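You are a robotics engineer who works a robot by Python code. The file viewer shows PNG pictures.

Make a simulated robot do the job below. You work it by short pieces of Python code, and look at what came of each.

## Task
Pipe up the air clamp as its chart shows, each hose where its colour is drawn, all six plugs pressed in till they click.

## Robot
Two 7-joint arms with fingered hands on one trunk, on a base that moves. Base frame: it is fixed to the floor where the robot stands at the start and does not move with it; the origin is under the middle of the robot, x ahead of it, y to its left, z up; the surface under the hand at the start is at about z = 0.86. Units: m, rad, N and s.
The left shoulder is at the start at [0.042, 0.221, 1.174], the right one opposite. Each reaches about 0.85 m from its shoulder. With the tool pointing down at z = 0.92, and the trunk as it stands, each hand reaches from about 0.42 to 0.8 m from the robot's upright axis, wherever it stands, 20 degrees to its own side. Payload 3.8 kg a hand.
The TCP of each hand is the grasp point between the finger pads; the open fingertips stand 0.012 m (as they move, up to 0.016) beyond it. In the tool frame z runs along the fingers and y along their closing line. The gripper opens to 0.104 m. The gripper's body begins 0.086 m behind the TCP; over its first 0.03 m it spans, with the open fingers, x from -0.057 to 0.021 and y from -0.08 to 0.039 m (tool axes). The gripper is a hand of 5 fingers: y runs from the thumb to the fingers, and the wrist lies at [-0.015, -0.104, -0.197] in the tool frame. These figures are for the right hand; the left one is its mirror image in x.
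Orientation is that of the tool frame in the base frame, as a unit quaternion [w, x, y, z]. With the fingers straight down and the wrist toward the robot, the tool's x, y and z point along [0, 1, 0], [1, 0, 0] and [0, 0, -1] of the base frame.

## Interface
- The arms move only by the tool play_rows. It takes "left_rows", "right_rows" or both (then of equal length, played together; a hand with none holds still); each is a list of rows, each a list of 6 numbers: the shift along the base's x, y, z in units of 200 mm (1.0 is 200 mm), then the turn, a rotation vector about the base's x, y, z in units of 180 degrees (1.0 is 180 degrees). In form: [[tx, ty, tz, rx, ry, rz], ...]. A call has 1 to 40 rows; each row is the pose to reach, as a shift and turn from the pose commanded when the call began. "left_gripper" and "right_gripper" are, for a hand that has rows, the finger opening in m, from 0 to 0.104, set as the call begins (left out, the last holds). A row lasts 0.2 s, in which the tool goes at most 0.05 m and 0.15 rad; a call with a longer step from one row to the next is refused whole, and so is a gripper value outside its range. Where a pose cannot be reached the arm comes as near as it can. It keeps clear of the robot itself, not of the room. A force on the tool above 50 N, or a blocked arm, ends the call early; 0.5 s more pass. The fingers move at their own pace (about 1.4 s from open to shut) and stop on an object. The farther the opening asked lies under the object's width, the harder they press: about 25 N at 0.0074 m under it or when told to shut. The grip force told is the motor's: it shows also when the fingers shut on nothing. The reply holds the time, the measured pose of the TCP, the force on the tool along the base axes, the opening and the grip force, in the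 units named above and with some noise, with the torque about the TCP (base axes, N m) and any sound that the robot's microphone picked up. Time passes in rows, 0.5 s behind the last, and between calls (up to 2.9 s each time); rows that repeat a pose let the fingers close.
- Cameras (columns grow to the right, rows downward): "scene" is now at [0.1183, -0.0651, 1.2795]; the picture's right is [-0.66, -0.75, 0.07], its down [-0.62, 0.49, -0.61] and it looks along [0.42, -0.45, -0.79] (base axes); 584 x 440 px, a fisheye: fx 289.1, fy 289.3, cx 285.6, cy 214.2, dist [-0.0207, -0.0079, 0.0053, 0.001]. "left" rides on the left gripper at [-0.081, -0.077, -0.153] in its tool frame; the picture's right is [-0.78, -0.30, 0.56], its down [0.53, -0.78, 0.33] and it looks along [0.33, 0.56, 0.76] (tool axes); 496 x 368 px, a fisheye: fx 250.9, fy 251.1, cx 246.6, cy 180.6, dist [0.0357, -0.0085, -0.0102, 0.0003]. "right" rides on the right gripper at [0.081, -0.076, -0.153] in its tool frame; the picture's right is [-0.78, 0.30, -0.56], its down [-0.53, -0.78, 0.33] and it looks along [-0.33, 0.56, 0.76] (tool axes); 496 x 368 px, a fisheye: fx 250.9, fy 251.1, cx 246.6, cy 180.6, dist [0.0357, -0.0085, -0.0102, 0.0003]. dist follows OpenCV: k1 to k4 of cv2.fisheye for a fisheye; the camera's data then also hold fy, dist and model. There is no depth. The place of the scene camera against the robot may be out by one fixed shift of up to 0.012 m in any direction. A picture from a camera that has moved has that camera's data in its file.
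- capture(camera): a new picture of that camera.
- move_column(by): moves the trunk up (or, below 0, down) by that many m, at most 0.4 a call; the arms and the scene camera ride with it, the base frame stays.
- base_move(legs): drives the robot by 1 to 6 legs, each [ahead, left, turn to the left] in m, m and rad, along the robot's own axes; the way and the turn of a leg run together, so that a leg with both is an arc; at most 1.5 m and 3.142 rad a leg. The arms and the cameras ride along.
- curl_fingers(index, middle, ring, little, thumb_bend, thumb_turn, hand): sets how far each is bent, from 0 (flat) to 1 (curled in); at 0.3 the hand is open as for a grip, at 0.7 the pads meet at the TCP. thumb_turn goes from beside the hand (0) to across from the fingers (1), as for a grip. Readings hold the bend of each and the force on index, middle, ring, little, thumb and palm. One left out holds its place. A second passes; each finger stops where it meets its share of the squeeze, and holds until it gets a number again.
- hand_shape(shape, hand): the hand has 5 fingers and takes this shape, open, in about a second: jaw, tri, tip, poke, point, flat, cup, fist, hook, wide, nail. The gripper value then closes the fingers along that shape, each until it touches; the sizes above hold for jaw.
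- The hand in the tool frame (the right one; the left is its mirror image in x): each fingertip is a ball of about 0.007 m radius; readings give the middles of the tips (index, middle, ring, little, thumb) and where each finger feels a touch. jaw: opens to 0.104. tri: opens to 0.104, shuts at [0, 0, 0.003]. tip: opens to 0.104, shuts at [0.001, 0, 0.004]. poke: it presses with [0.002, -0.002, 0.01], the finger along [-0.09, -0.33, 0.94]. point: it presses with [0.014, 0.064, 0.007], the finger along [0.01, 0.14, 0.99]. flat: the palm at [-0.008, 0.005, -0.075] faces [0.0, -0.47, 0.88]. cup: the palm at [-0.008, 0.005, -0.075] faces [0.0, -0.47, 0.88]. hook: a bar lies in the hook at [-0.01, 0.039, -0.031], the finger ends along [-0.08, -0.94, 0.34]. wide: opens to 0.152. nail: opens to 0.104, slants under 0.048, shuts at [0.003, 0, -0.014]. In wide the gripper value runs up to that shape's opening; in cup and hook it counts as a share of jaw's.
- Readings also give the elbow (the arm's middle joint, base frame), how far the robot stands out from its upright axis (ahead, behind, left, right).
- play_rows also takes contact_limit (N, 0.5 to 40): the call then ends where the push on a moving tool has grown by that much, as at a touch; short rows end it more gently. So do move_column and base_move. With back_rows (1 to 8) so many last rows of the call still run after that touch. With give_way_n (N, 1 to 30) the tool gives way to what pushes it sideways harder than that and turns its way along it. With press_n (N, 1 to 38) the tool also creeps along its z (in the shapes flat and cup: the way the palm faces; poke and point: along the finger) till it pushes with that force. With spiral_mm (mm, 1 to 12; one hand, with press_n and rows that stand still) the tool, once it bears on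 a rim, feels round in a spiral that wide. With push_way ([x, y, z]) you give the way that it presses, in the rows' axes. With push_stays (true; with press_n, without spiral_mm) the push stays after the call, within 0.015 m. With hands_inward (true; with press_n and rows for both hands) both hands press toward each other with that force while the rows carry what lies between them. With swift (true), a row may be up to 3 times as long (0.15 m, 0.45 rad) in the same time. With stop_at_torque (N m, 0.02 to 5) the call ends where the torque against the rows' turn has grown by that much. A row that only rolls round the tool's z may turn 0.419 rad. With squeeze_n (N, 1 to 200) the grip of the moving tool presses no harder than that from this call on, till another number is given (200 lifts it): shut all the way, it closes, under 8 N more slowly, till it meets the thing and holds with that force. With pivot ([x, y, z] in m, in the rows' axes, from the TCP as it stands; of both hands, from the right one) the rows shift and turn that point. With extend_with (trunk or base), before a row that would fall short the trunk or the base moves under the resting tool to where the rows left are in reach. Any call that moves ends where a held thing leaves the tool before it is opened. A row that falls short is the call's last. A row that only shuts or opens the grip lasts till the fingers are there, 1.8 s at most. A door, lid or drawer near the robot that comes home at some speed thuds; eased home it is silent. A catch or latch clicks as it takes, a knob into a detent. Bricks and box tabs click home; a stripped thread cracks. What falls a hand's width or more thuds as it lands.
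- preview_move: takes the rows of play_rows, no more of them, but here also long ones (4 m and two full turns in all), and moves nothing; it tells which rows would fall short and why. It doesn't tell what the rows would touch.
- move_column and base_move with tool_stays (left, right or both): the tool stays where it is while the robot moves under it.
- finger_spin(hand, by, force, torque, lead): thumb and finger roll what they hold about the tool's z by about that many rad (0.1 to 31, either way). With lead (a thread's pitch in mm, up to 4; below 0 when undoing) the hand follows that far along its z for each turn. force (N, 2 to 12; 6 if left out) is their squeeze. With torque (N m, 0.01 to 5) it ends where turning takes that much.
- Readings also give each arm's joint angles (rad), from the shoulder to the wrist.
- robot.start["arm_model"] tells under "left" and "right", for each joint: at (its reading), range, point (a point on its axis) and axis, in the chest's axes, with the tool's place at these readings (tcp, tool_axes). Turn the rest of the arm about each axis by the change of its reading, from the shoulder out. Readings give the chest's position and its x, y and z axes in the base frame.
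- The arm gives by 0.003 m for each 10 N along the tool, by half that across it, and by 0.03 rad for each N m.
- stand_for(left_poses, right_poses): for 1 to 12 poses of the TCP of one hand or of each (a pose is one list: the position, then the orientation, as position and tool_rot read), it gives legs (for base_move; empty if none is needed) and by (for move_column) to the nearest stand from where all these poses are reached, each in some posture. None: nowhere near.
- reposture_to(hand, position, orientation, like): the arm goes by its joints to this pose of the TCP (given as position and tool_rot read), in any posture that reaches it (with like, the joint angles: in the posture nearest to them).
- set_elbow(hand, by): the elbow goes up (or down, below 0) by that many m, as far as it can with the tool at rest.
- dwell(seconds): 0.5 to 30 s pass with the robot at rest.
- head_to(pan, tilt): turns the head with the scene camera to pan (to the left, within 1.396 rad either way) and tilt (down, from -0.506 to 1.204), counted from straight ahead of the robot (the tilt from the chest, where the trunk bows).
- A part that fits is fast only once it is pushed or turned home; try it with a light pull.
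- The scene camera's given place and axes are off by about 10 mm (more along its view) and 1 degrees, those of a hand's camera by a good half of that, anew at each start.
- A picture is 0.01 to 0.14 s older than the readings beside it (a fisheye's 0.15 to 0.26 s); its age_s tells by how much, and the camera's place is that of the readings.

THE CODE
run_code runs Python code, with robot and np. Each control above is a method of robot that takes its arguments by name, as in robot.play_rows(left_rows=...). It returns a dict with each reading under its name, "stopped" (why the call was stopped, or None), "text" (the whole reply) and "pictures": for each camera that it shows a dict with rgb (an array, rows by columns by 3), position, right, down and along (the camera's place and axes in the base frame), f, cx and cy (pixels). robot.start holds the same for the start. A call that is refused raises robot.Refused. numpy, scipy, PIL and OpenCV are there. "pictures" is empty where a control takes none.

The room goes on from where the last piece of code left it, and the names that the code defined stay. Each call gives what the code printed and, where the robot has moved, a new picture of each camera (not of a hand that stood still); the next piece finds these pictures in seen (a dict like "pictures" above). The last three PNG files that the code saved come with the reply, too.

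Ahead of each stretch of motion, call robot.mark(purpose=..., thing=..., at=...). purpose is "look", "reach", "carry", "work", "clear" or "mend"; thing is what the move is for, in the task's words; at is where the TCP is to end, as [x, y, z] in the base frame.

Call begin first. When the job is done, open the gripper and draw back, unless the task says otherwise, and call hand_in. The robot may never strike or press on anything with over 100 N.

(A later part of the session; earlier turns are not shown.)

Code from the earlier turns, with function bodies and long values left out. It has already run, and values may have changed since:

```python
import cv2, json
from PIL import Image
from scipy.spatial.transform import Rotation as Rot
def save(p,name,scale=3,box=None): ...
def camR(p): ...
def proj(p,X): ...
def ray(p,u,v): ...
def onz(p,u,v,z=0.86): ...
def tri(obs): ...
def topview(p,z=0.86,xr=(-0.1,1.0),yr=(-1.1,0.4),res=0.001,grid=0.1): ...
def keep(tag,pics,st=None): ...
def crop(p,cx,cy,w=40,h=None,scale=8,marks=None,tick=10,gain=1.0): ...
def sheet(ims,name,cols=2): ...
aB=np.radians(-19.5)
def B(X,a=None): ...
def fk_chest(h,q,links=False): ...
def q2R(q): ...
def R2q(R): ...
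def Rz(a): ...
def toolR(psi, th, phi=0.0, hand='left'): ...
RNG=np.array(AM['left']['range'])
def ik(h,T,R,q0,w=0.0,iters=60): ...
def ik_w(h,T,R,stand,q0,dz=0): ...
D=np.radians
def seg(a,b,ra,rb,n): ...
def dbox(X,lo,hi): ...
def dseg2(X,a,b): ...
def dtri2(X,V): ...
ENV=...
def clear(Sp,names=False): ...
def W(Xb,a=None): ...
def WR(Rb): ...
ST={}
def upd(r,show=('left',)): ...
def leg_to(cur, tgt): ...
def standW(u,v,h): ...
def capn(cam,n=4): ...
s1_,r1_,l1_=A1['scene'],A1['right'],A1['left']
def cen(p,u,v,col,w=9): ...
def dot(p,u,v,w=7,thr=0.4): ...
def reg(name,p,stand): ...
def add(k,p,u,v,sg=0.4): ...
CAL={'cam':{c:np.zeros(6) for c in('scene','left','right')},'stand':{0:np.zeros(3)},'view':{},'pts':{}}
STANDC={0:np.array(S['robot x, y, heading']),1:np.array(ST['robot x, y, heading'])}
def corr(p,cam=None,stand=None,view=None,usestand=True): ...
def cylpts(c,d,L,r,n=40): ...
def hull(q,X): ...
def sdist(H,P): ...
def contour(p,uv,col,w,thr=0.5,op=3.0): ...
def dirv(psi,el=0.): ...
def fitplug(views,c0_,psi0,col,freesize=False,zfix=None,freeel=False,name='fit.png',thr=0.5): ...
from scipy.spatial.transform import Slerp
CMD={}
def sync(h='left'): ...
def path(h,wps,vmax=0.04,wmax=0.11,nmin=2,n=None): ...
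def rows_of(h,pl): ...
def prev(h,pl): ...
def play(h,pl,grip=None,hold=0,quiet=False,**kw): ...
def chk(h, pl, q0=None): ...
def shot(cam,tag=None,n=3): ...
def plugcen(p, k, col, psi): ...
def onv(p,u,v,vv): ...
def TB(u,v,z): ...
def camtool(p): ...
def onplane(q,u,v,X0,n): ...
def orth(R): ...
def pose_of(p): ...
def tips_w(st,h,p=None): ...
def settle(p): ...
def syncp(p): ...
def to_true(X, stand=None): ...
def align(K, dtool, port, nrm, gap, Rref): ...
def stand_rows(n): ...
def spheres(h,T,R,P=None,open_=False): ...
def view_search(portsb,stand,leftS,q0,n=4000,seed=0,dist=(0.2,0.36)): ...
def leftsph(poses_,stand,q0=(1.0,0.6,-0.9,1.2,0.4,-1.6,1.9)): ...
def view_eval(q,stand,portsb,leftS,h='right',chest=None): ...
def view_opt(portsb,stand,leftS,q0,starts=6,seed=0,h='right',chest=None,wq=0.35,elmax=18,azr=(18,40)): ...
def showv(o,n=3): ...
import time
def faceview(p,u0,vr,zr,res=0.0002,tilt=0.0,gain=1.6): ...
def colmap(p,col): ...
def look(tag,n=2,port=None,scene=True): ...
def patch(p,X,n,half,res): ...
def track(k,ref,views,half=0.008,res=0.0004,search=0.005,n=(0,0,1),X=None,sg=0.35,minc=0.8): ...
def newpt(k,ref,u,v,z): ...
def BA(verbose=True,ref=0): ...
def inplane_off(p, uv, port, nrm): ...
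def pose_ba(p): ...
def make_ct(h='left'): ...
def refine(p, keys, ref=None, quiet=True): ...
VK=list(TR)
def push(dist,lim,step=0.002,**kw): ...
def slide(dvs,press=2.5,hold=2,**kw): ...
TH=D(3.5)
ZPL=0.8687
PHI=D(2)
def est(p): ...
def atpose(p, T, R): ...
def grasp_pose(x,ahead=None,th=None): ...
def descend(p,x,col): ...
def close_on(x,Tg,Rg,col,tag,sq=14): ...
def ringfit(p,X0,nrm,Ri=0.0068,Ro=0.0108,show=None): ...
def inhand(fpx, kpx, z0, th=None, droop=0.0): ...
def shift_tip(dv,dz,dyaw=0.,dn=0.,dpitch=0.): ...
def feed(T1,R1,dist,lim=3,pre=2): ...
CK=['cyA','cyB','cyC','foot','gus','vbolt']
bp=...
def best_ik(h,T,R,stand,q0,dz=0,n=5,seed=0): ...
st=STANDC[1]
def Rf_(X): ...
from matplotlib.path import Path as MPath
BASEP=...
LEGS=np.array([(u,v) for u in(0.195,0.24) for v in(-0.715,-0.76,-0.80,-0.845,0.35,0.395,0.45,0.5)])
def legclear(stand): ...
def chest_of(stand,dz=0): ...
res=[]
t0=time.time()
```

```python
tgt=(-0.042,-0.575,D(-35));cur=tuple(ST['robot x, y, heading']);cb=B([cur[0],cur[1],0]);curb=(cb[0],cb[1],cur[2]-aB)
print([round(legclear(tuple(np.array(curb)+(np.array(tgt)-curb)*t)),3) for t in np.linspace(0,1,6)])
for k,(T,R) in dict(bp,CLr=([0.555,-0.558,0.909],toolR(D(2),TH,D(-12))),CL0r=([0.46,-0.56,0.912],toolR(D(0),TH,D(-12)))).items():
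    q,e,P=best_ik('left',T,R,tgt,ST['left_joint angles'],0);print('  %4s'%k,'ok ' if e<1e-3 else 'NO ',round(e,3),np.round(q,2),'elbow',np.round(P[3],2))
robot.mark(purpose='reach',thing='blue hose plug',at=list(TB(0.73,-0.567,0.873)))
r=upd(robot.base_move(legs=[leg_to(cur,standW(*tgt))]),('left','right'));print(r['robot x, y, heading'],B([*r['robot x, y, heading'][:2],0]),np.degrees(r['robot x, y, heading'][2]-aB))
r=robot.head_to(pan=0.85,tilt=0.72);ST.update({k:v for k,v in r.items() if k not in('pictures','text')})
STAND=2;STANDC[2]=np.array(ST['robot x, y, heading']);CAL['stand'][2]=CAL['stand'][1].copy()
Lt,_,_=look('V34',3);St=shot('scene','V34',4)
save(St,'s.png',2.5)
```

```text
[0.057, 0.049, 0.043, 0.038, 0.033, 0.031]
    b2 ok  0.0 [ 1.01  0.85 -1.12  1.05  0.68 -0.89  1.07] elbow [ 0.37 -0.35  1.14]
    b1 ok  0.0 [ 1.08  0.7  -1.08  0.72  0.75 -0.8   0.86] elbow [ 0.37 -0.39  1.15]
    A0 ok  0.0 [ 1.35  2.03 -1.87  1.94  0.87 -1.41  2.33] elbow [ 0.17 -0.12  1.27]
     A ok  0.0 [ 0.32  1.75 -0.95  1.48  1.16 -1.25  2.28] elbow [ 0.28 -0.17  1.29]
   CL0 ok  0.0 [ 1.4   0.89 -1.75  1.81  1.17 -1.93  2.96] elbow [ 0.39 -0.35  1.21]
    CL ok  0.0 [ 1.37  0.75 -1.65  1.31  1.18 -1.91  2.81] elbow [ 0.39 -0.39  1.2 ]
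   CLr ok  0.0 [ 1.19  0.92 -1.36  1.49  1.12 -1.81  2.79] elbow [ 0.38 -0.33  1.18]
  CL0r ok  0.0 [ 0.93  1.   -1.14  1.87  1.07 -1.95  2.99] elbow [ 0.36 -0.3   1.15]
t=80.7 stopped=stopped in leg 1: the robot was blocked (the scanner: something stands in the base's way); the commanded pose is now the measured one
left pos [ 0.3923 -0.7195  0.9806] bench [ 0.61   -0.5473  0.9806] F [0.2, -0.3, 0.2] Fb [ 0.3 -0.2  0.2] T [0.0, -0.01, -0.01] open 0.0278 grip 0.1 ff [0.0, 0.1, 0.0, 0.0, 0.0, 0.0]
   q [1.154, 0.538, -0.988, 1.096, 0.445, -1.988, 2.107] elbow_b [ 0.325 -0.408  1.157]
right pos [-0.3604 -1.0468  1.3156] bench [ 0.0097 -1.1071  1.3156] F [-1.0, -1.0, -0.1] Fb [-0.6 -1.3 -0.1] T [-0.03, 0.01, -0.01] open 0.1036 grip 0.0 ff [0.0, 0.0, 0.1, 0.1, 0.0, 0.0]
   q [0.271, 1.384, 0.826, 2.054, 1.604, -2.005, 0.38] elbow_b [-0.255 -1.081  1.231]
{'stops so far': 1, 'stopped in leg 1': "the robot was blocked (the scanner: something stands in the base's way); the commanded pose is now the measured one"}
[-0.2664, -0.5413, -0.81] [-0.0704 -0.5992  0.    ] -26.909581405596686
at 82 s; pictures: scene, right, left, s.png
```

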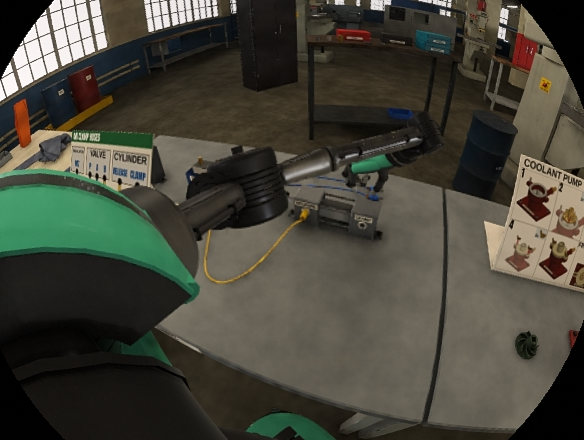

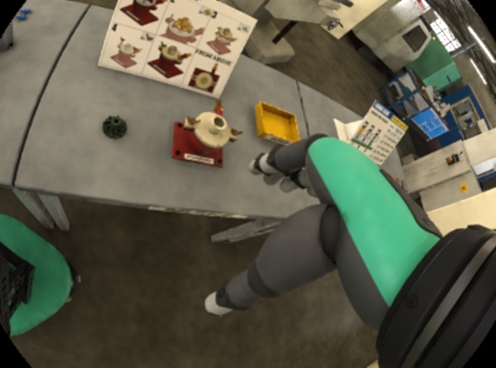

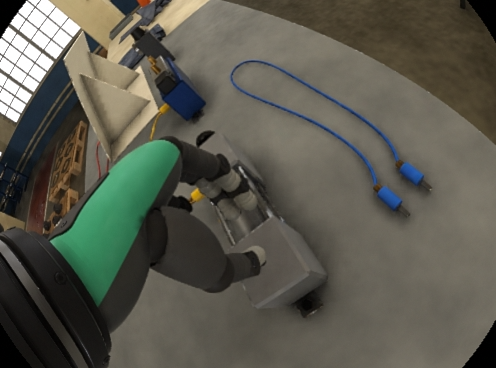

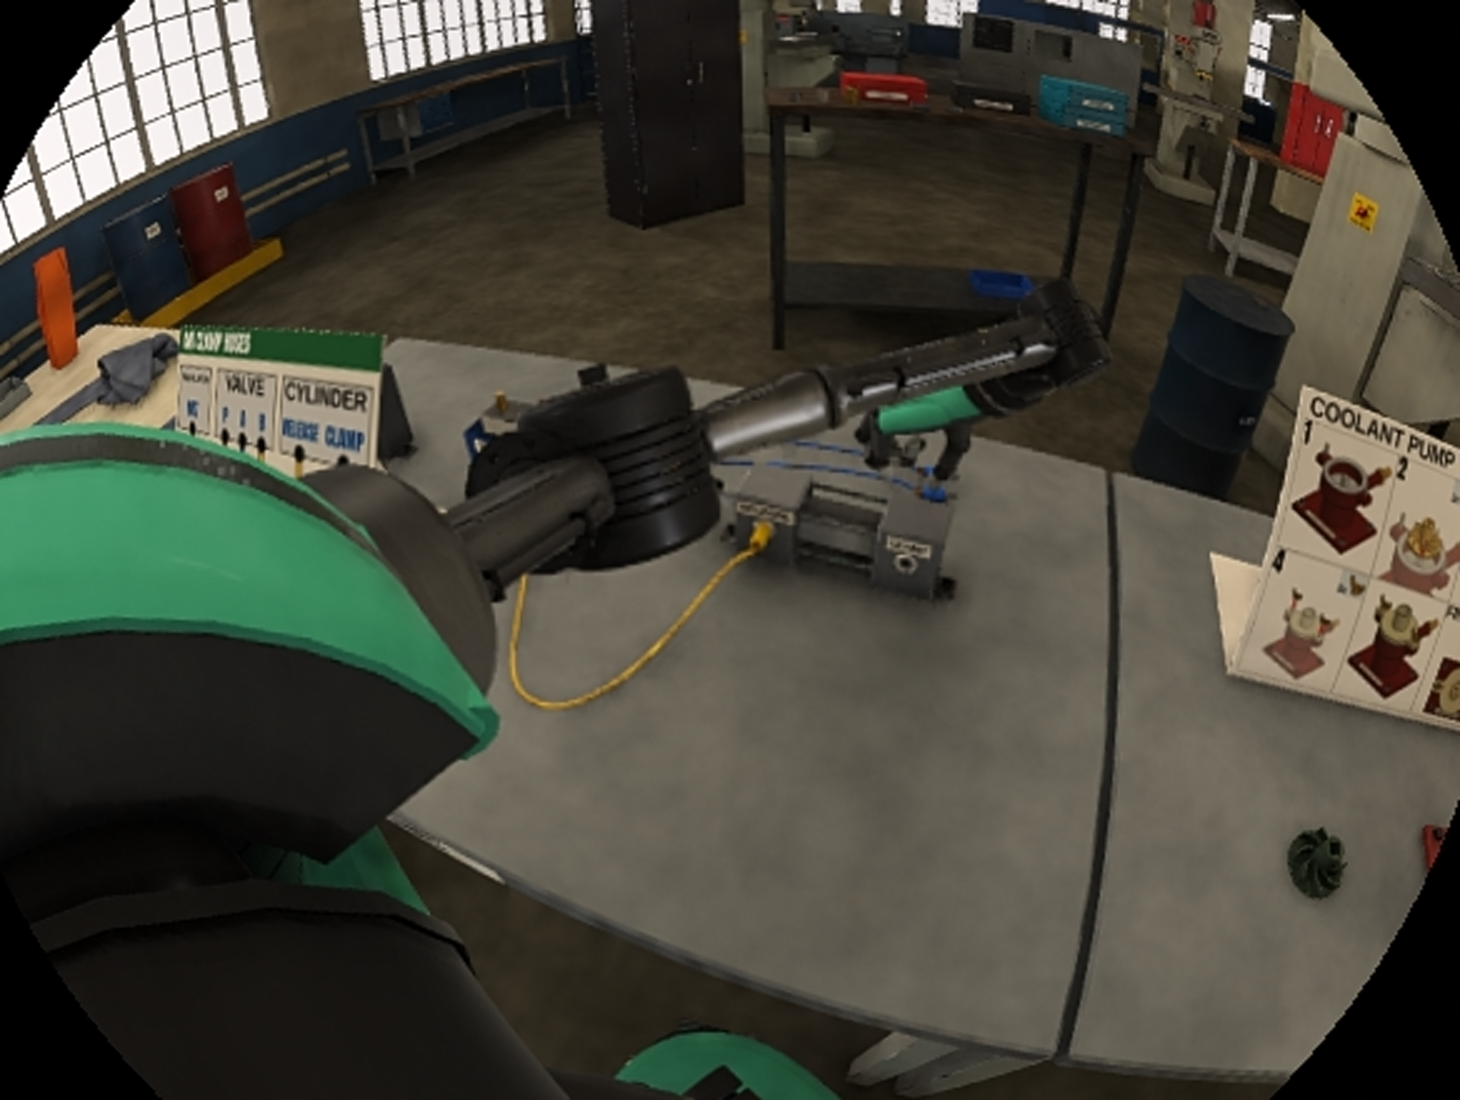

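```python
def standB():
    c=ST['robot x, y, heading'];b=B([c[0],c[1],0]);return (b[0],b[1],c[2]-aB)
sb=standB();print(sb,legclear(sb),ST['chest position'],ST['trunk travel left (down, up)'])
bp['CLr']=([0.555,-0.558,0.909],toolR(D(2),TH,D(-10)));bp['CL0r']=([0.46,-0.56,0.912],toolR(D(0),TH,D(-10)))
for dz in(0,-0.06,-0.1):
    print(dz)
    for k,(T,R) in bp.items():
        q,e,P=best_ik('left',T,R,sb,ST['left_joint angles'],dz);print('  %4s'%k,'ok ' if e<1e-3 else 'NO ',round(e,3),np.round(q,2),'elbow',np.round(P[3],2))
CMD['left']=est(Lt)
for k in('b2','b1'): prev('left',[(W(bp[k][0])+[0,0,0.12],WR(bp[k][1])),(W(bp[k][0]),WR(bp[k][1]))])
xb1=fitplug([Lt],CAL['pts']['b1'],aB-D(88),'b',zfix=ZPL,name='a.png');xb2=fitplug([Lt],CAL['pts']['b2'],aB-D(88),'b',zfix=ZPL,name='b.png');print(B(CAL['pts']['b1']),B(CAL['pts']['b2']))
```

```text
(np.float64(-0.07043004032371619), np.float64(-0.5991779864280727), np.float64(-0.4696607958611058)) 0.045131987227145266 [-0.278, -0.5325, 1.2596] [-0.331, 0.126]
0
    b2 ok  0.0 [ 1.17  0.48 -1.12  0.51  0.79 -0.74  0.73] elbow [ 0.32 -0.43  1.15]
    b1 NO  0.032 [ 1.3   0.49 -1.65  0.46  1.21 -0.61  0.78] elbow [ 0.33 -0.43  1.17]
    A0 ok  0.0 [ 0.36  1.8  -0.96  1.73  1.05 -1.26  2.34] elbow [ 0.18 -0.15  1.3 ]
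     A ok  0.0 [ 1.17  1.41 -1.53  1.18  0.97 -1.38  2.05] elbow [ 0.24 -0.19  1.22]
   CL0 ok  0.0 [ 1.38  0.74 -1.7   1.64  1.08 -1.92  2.78] elbow [ 0.33 -0.36  1.2 ]
    CL ok  0.0 [ 1.3   0.52 -1.49  1.02  0.97 -1.92  2.58] elbow [ 0.33 -0.42  1.17]
   CLr ok  0.0 [ 1.18  0.66 -1.26  1.2   0.94 -1.85  2.57] elbow [ 0.32 -0.37  1.16]
  CL0r ok  0.0 [ 1.22  0.84 -1.44  1.67  1.12 -1.87  2.88] elbow [ 0.32 -0.32  1.18]
-0.06
    b2 ok  0.0 [ 1.31  0.7  -1.3   0.9   0.86 -0.9   0.89] elbow [ 0.34 -0.37  1.12]
    b1 ok  0.0 [ 1.35  0.44 -1.04  0.38  0.82 -0.8   0.55] elbow [ 0.34 -0.45  1.12]
    A0 ok  0.0 [ 0.65  1.94 -1.09  1.84  1.11 -1.34  2.25] elbow [ 0.16 -0.15  1.27]
     A ok  0.0 [ 1.37  1.54 -1.53  1.33  0.96 -1.51  2.  ] elbow [ 0.23 -0.18  1.18]
   CL0 ok  0.0 [ 1.63  0.81 -1.78  1.79  1.22 -1.98  2.82] elbow [ 0.35 -0.35  1.18]
    CL ok  0.0 [ 1.57  0.63 -1.69  1.23  1.2  -1.96  2.66] elbow [ 0.35 -0.4   1.16]
   CLr ok  0.0 [ 1.4   0.77 -1.39  1.37  1.11 -1.92  2.64] elbow [ 0.34 -0.36  1.14]
  CL0r ok  0.0 [ 1.47  0.92 -1.53  1.8   1.27 -1.93  2.93] elbow [ 0.33 -0.32  1.16]
-0.1
    b2 ok  0.0 [ 1.38  0.78 -1.27  1.04  0.86 -1.    0.91] elbow [ 0.35 -0.36  1.09]
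    b1 ok  0.0 [ 1.36  0.59 -1.04  0.69  0.79 -0.96  0.66] elbow [ 0.35 -0.41  1.08]
    A0 ok  0.0 [ 0.83  2.02 -1.12  1.9   1.14 -1.41  2.18] elbow [ 0.14 -0.15  1.24]
     A ok  0.0 [ 0.45  1.63 -0.53  1.4   1.   -1.56  1.97] elbow [ 0.22 -0.17  1.16]
   CL0 ok  0.0 [ 1.83  0.83 -1.86  1.86  1.35 -1.99  2.84] elbow [ 0.35 -0.35  1.17]
    CL ok  0.0 [ 1.77  0.66 -1.82  1.32  1.34 -1.98  2.7 ] elbow [ 0.36 -0.39  1.16]
   CLr ok  0.0 [ 1.56  0.82 -1.45  1.44  1.21 -1.97  2.67] elbow [ 0.35 -0.35  1.12]
  CL0r ok  0.0 [ 1.7   0.95 -1.66  1.86  1.4  -1.94  2.96] elbow [ 0.34 -0.31  1.15]
preview: every row is in reach
left fingertips at the last pose, as now bent (base frame): [[0.515, -0.794, 0.872], [0.521, -0.777, 0.871], [0.498, -0.75, 0.929], [0.501, -0.737, 0.934], [0.477, -0.773, 0.871]]
preview: left hand would fall short: row 2 (row 2: the arm is stretched; short by 0.1 m and 0.0 rad; the last pose is in reach with the trunk moved by -0.15 m; with extend_with the robot looks for a place from which the rows are in reach)
left fingertips at the last pose, as now bent (base frame): [[0.552, -0.804, 0.872], [0.558, -0.787, 0.871], [0.535, -0.759, 0.929], [0.537, -0.747, 0.934], [0.514, -0.783, 0.871]]
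plug [ 0.5345 -0.7893  0.8687] bench [ 0.7673 -0.5656  0.8687] psi_b -85.5 el -0.0 L 0.0250 r 0.0075 cost 1.8
plug [ 0.4976 -0.7788  0.8686] bench [ 0.729  -0.568   0.8686] psi_b -85.5 el -0.0 L 0.0250 r 0.0075 cost 2.3
[ 0.7685 -0.5644  0.8691] [ 0.7303 -0.5677  0.8693]
at 82 s; pictures: scene, a.png, b.png
```

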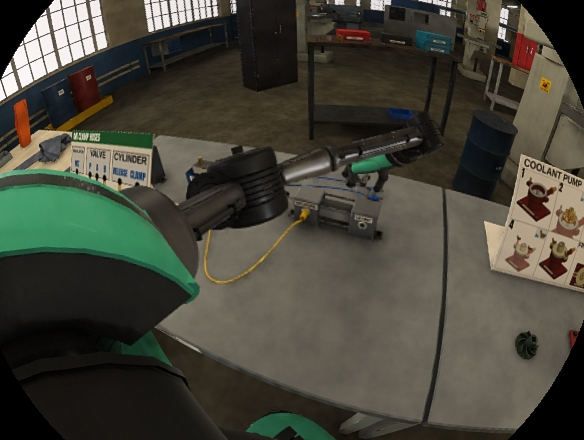

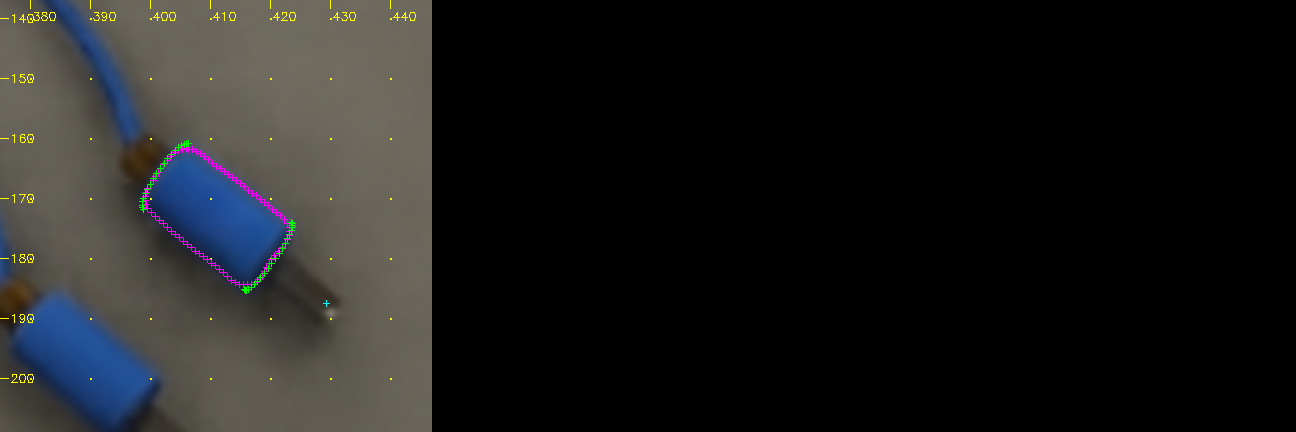

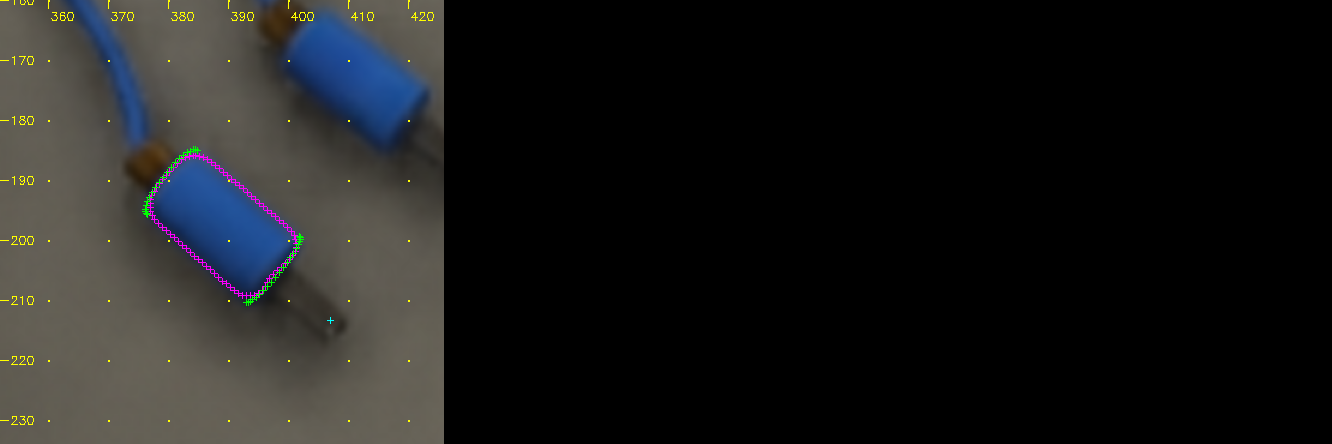

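```python
import inspect
ps=shot('scene',None,3);pl_=shot('left',None,3)
Image.fromarray(cv2.resize(ps['rgb'],None,fx=2,fy=2,interpolation=cv2.INTER_CUBIC)).save('a.png')
Image.fromarray(cv2.resize(pl_['rgb'],None,fx=2,fy=2,interpolation=cv2.INTER_CUBIC)).save('b.png')
print(ps['name'],pl_['name'],B(ST['left_position']),ST['left_joint angles'],RNG.T)
print('xb1',xb1,B(xb1[:3]),'xb2',xb2,B(xb2[:3]));print(bp.keys() if isinstance(bp,dict) else bp)
print(ENV)
```

```text
V46scene V47left [ 0.61   -0.5473  0.9806] [1.154, 0.538, -0.988, 1.096, 0.445, -1.988, 2.107] [[-1.1519 -0.4014 -2.5656  0.0349 -2.8623 -2.0071 -3.002 ]
 [ 2.9671  2.5656  2.5656  2.5133  2.8623  2.0071  3.002 ]]
xb1 [ 0.5345 -0.7893  0.8687 -1.8321 -0.      0.025   0.0075] [ 0.7673 -0.5656  0.8687] xb2 [ 0.4976 -0.7788  0.8686 -1.8319 -0.      0.025   0.0075] [ 0.729  -0.568   0.8686]
dict_keys(['b2', 'b1', 'A0', 'A', 'CL0', 'CL', 'CLr', 'CL0r'])
{'cb': (0.332, 0.863), 'ct': (0.484, 1.126), 'cv': (-0.072, 0.355), 'gus': [0.012, 0.26], 'gt': [(0.332, 0.863), (0.515, 0.863), (0.453, 1.062)], 'boxes': {'reg': ([0.5855, 0.121, 0.86], [0.64, 0.183, 0.985]), 'gauge': ([0.568, 0.134, 0.947], [0.59, 0.17, 0.983]), 'knob': ([0.595, 0.134, 0.98], [0.63, 0.17, 1.012]), 'valve': ([0.5765, -0.197, 0.86], [0.635, -0.04, 0.933]), 'cyl': ([0.567, -0.585, 0.86], [0.635, -0.33, 0.935]), 'valvetop': ([0.584, -0.19, 0.93], [0.625, -0.065, 0.98]), 'chart2': ([0.55, -1.36, 0.86], [0.76, -0.92, 1.13]), 'pump': ([0.28, -1.32, 0.86], [0.45, -1.18, 1.0]), 'imp': ([0.33, -1.05, 0.86], [0.38, -0.99, 0.895])}}
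at 82 s; pictures: a.png, b.png
```

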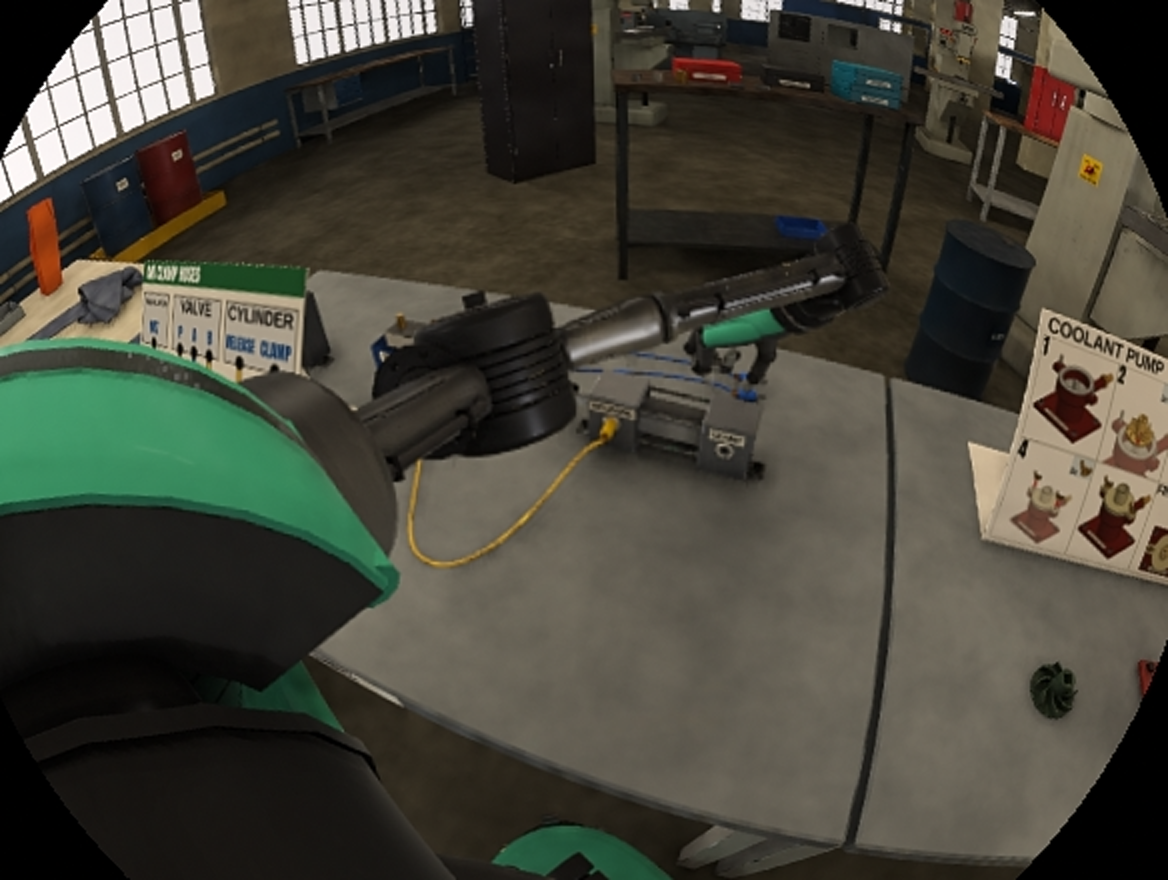

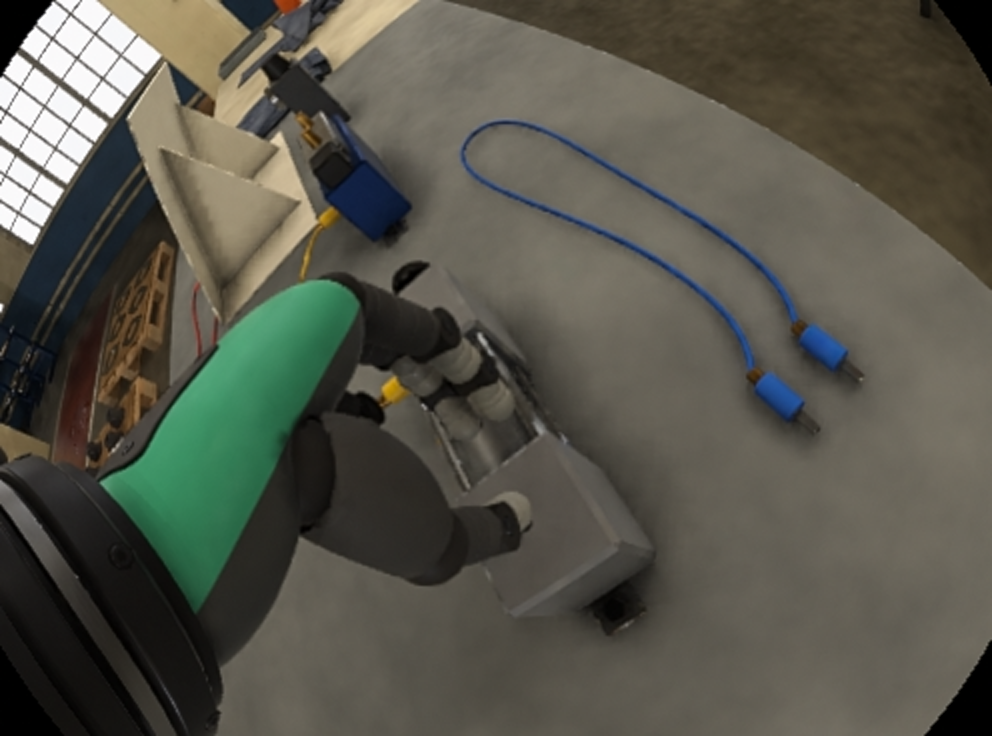

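```python
p=pl_;settle(p)
print(CK,VK,CAL['stand'],STANDC)
q=corr(p)
mk=[tuple(proj(q,CAL['pts'][k])) for k in CAL['pts']]
im=crop(p,248,184,248,184,2.5,marks=mk,tick=50,gain=1.3);Image.fromarray(im).save('a.png')
x2=fitplug([p],xb2[:3],xb2[3],'b',zfix=ZPL,name='b.png')
x1=fitplug([p],xb1[:3],xb1[3],'b',zfix=ZPL,name='c.png')
for k in bp: print(k,B(bp[k][0]))
```

```text
['cyA', 'cyB', 'cyC', 'foot', 'gus', 'vbolt'] ['sil2', 'vbolt', 'vcorR', 'vcorF', 'gus', 'gus2', 'footL'] {0: array([0., 0., 0.]), 1: array([ 0.0012,  0.0006, -0.0009]), 2: array([ 0.0012,  0.0006, -0.0009])} {0: array([ 0.0037, -0.0004, -0.002 ]), 1: array([-0.3154, -0.5858, -0.525 ]), 2: array([-0.2664, -0.5413, -0.81  ])}
plug [ 0.4976 -0.7788  0.8686] bench [ 0.729  -0.568   0.8686] psi_b -85.7 el -0.0 L 0.0250 r 0.0075 cost 2.2
plug [ 0.5345 -0.7892  0.8687] bench [ 0.7673 -0.5655  0.8687] psi_b -85.2 el -0.0 L 0.0250 r 0.0075 cost 1.8
b2 [ 0.8774 -0.2908  0.873 ]
b1 [ 0.9122 -0.2753  0.873 ]
A0 [0.4753 0.0357 0.912 ]
A [0.5716 0.0783 0.909 ]
CL0 [ 0.6205 -0.3743  0.912 ]
CL [ 0.7094 -0.3407  0.909 ]
CLr [ 0.7094 -0.3407  0.909 ]
CL0r [ 0.6205 -0.3743  0.912 ]
at 82 s; pictures: a.png, b.png, c.png
```

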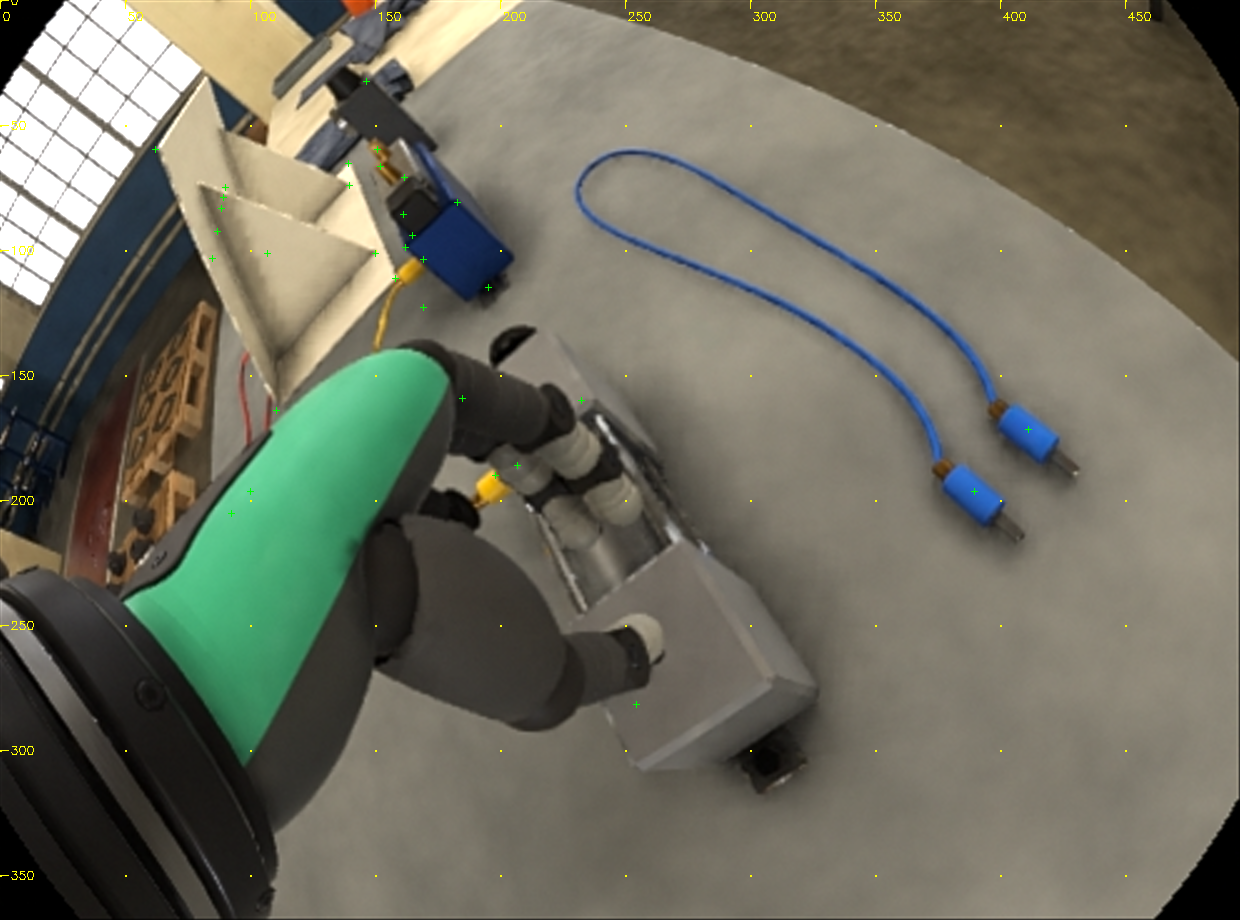

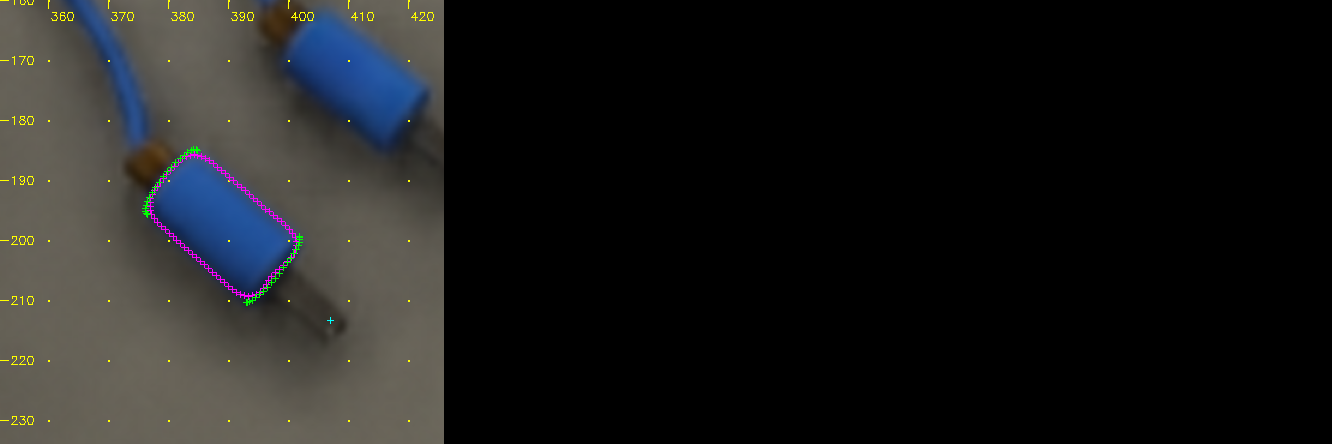

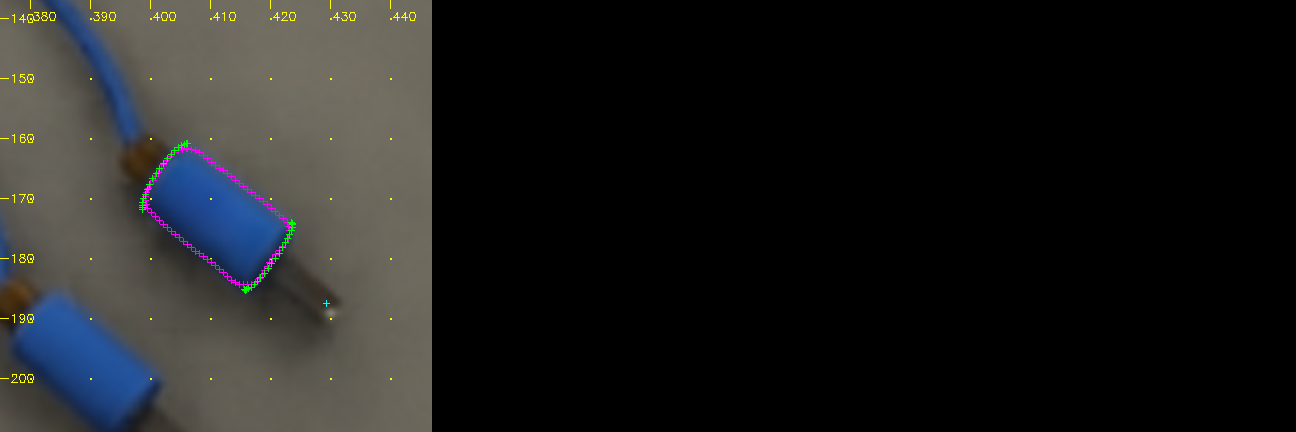

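```python
xb2=x2;xb1=x1
Tg,Rg=grasp_pose(xb2)
T0,R0=CMD['left']
pre=Tg+[0,0,0.03]
Rmid=Slerp([0,1],Rot.from_matrix([R0,Rg]))(0.6).as_matrix()
pl=path('left',[(TB(0.69,-0.56,0.985),Rmid),(pre+[0,0,0.03],Rg),(pre,Rg)],vmax=0.035,wmax=0.13)
print(len(pl));chk('left',pl);prev('left',pl+[(Tg,Rg)])
q0=np.array(ST['left_joint angles'])
sb=standB();print(sb)
for dz in (0,-0.05,-0.1):
    for k in ('b2','b1','A0','A','CL0','CL'):
        T,R=bp[k]
        q,e,P=best_ik('left',T,R,sb,q0,dz)
        c=clear(spheres('left',T,R,P),True)
        print(dz,k,'e %.4f'%e,np.round(q,2),{a:b for a,b in c.items() if b[0]<0.04 and a!='table'})
```

```text
13
ik err 0.0002 q end [ 1.14  0.57 -1.06  0.72  0.7  -0.87  0.83] {'cyl': (0.036, 7, 0), 'table': (0.032, 7, 12)}
preview: every row is in reach
left fingertips at the last pose, as now bent (base frame): [[0.515, -0.79, 0.872], [0.52, -0.773, 0.871], [0.496, -0.746, 0.929], [0.498, -0.734, 0.934], [0.476, -0.77, 0.871]]
(np.float64(-0.07043004032371619), np.float64(-0.5991779864280727), np.float64(-0.4696607958611058))
0 b2 e 0.0002 [ 1.17  0.48 -1.12  0.51  0.79 -0.74  0.73] {}
0 b1 e 0.0319 [ 1.3   0.49 -1.65  0.46  1.21 -0.61  0.78] {}
0 A0 e 0.0000 [ 0.36  1.8  -0.96  1.73  1.05 -1.26  2.34] {'chart': (0.025, 18)}
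0 A e 0.0000 [ 1.17  1.41 -1.53  1.18  0.97 -1.38  2.05] {'valve': (-0.005, 12), 'valvetop': (0.001, 9)}
0 CL0 e 0.0000 [ 1.38  0.74 -1.7   1.64  1.08 -1.92  2.78] {}
0 CL e 0.0000 [ 1.3   0.52 -1.49  1.02  0.97 -1.92  2.58] {'cyl': (-0.004, 12)}
-0.05 b2 e 0.0000 [ 1.29  0.68 -1.3   0.85  0.87 -0.87  0.88] {}
-0.05 b1 e 0.0018 [ 1.39  0.35 -1.21  0.19  1.02 -0.72  0.48] {}
-0.05 A0 e 0.0000 [ 0.61  1.92 -1.07  1.83  1.1  -1.32  2.27] {'chart': (0.025, 18)}
-0.05 A e 0.0000 [ 1.32  1.52 -1.52  1.31  0.96 -1.48  2.01] {'valve': (-0.005, 12), 'valvetop': (0.001, 9)}
-0.05 CL0 e 0.0000 [ 1.58  0.8  -1.76  1.77  1.2  -1.97  2.81] {}
-0.05 CL e 0.0000 [ 1.51  0.61 -1.64  1.2   1.15 -1.96  2.65] {'cyl': (-0.004, 12)}
-0.1 b2 e 0.0000 [ 1.38  0.78 -1.27  1.04  0.86 -1.    0.91] {}
-0.1 b1 e 0.0003 [ 1.36  0.59 -1.04  0.69  0.79 -0.96  0.66] {}
-0.1 A0 e 0.0001 [ 0.83  2.02 -1.12  1.9   1.14 -1.41  2.18] {'chart': (0.025, 18)}
-0.1 A e 0.0000 [ 0.45  1.63 -0.53  1.4   1.   -1.56  1.97] {'valve': (-0.005, 12), 'valvetop': (0.001, 9)}
-0.1 CL0 e 0.0002 [ 1.83  0.83 -1.86  1.86  1.35 -1.99  2.84] {}
-0.1 CL e 0.0003 [ 1.77  0.66 -1.82  1.32  1.34 -1.98  2.7 ] {'cyl': (-0.004, 12)}
at 82 s; pictures: scene
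```

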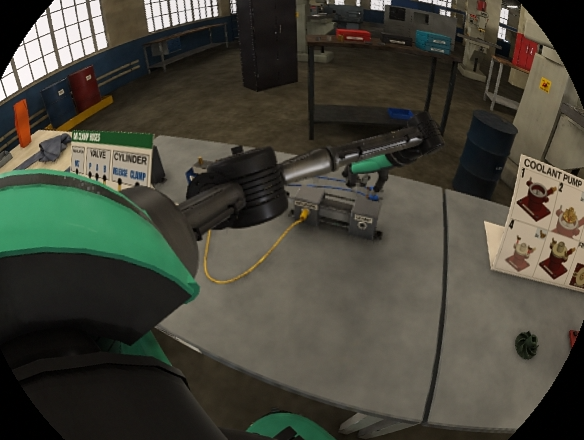

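```python
robot.mark(purpose='reach',thing='blue hose plug',at=[float(v) for v in Tg])
r=play('left',pl,grip=0.026)
p,T,R=look('V48',3)
x=fitplug([p],xb2[:3],xb2[3],'b',zfix=ZPL,name='b.png')
print(r['left_fingertips'],B(np.array(r['left_fingertips'])) if False else [np.round(B(f),4) for f in r['left_fingertips']], r['trunk travel left (down, up)'])
Image.fromarray(crop(p,270,210,100,70,6,gain=1.4,tick=20)).save('a.png')
```

```text
t=85.3 stopped=None
left pos [ 0.4977 -0.7767  0.9045] bench [ 0.7284 -0.566   0.9045] F [0.1, 0.5, -1.2] Fb [-0.1  0.5 -1.2] T [-0.01, -0.02, -0.01] open 0.0263 grip 0.1 ff [0.0, 0.0, 0.0, 0.1, 0.0, 0.1]
   q [1.14, 0.559, -1.028, 0.705, 0.677, -0.878, 0.819] elbow_b [ 0.325 -0.406  1.151]
{"left joints allow a turn about the tool's z of": [0.524, -0.524], 'stops so far': 1}
   n=13 err_b [ 0.0003 -0.0023  0.0015] rot [-0.005  0.002  0.004]
plug [ 0.4992 -0.7822  0.8685] bench [ 0.7316 -0.5707  0.8685] psi_b -86.1 el -0.0 L 0.0249 r 0.0074 cost 7.6
[[-0.0083, 0.0198, 0.0034], [0.0101, 0.0206, 0.004], [0.0258, -0.0075, -0.0561], [0.0368, -0.0076, -0.062], [-0.0005, -0.0212, 0.0039]] [array([-0.0144,  0.0159,  0.0034]), array([0.0026, 0.0228, 0.004 ]), array([ 0.0268,  0.0015, -0.0561]), array([ 0.0372,  0.0051, -0.062 ]), array([ 0.0066, -0.0202,  0.0039])] [-0.331, 0.126]
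at 85 s; pictures: scene, left, b.png, a.png
```

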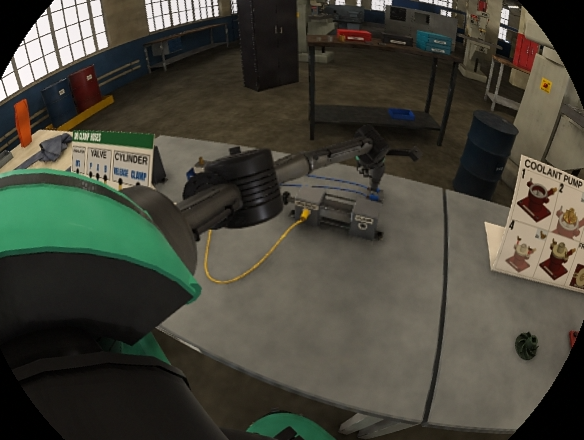

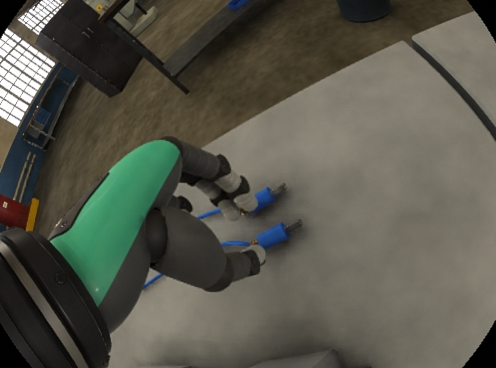

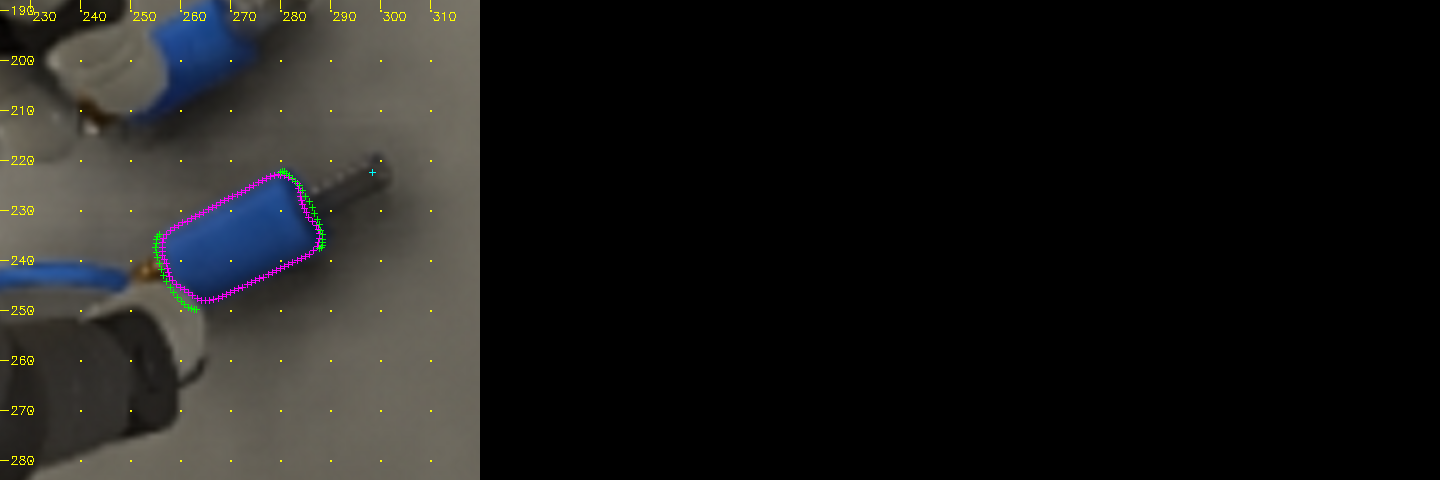

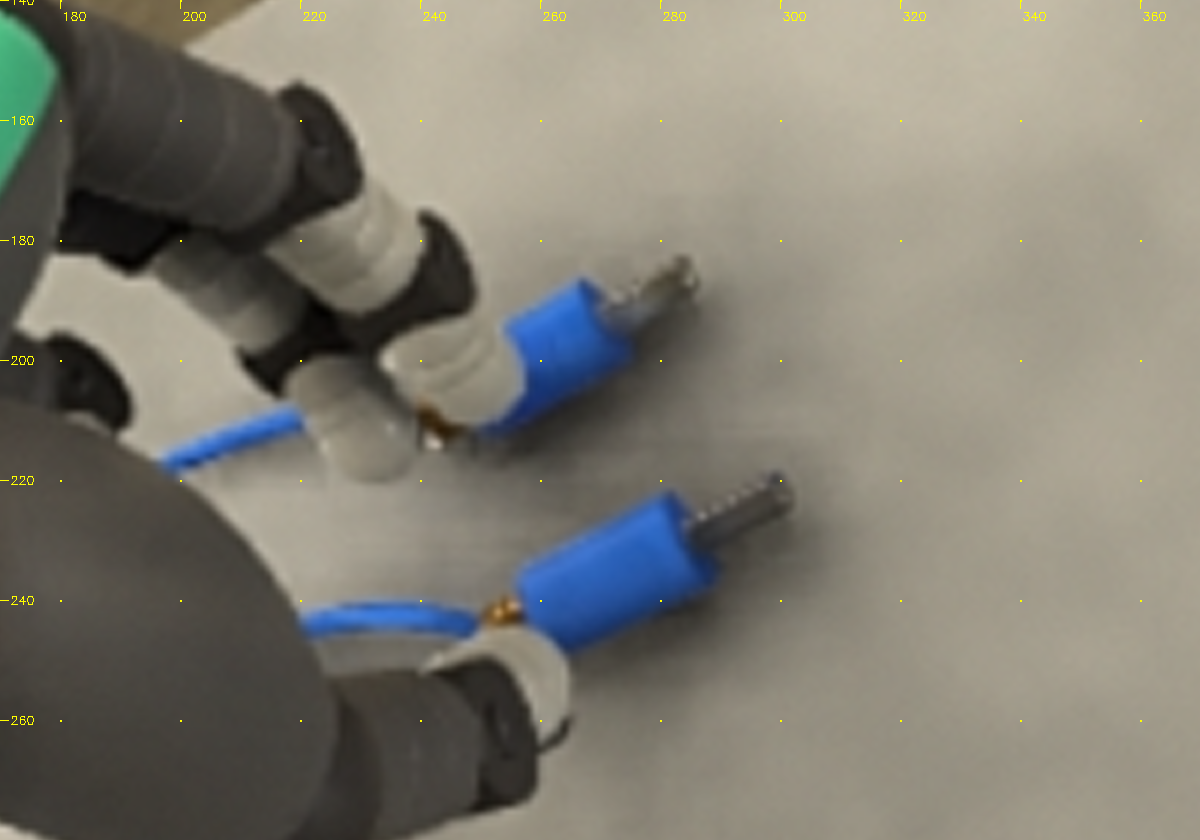

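```python
AHEAD=0.0038
x,Tg,Rg=descend(p,x,'b')
print(ST['left_finger forces'])
p,T,R=look('V49',2)
Image.fromarray(crop(p,262,215,60,40,10,gain=1.4,tick=10)).save('a.png')
Te,Re=est(p);print(B(Te))
```

```text
plug [ 0.4981 -0.7823  0.8685] bench [ 0.7307 -0.5711  0.8685] psi_b -86.1 el -0.0 L 0.0248 r 0.0074 cost 7.8
t=87.3 stopped=stopped in row 7 (left hand): the force on the tool changed by as much as was asked; the commanded pose now lies on the row's line, as far along as the tool got
left pos [ 0.498  -0.7785  0.8749] bench [ 0.7293 -0.5676  0.8749] F [-1.0, 0.9, 1.3] Fb [-1.2  0.5  1.3] T [0.01, -0.12, -0.03] open 0.0263 grip 0.0 ff [0.0, 1.5, 0.0, 0.1, 0.0, 0.0]
   q [1.124, 0.489, -1.023, 0.571, 0.668, -0.784, 0.784] elbow_b [ 0.321 -0.427  1.144]
{'left_touch': [None, [0.0078, 0.0367, 0.0012], None, None, None], "left joints allow a turn about the tool's z of": [0.349, -0.349], 'stops so far': 1, 'stopped in row 7 (left hand)': "the force on the tool changed by as much as was asked; the commanded pose now lies on the row's line, as far along as the tool got"}
   n=7 err_b [-0.0006 -0.0001  0.0049] rot [-0.002 -0.002 -0.001]
[0.0, 1.5, 0.0, 0.1, 0.0, 0.0]
[ 0.7298 -0.5681  0.8743]
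at 88 s; pictures: scene, left, b.png, a.png
```

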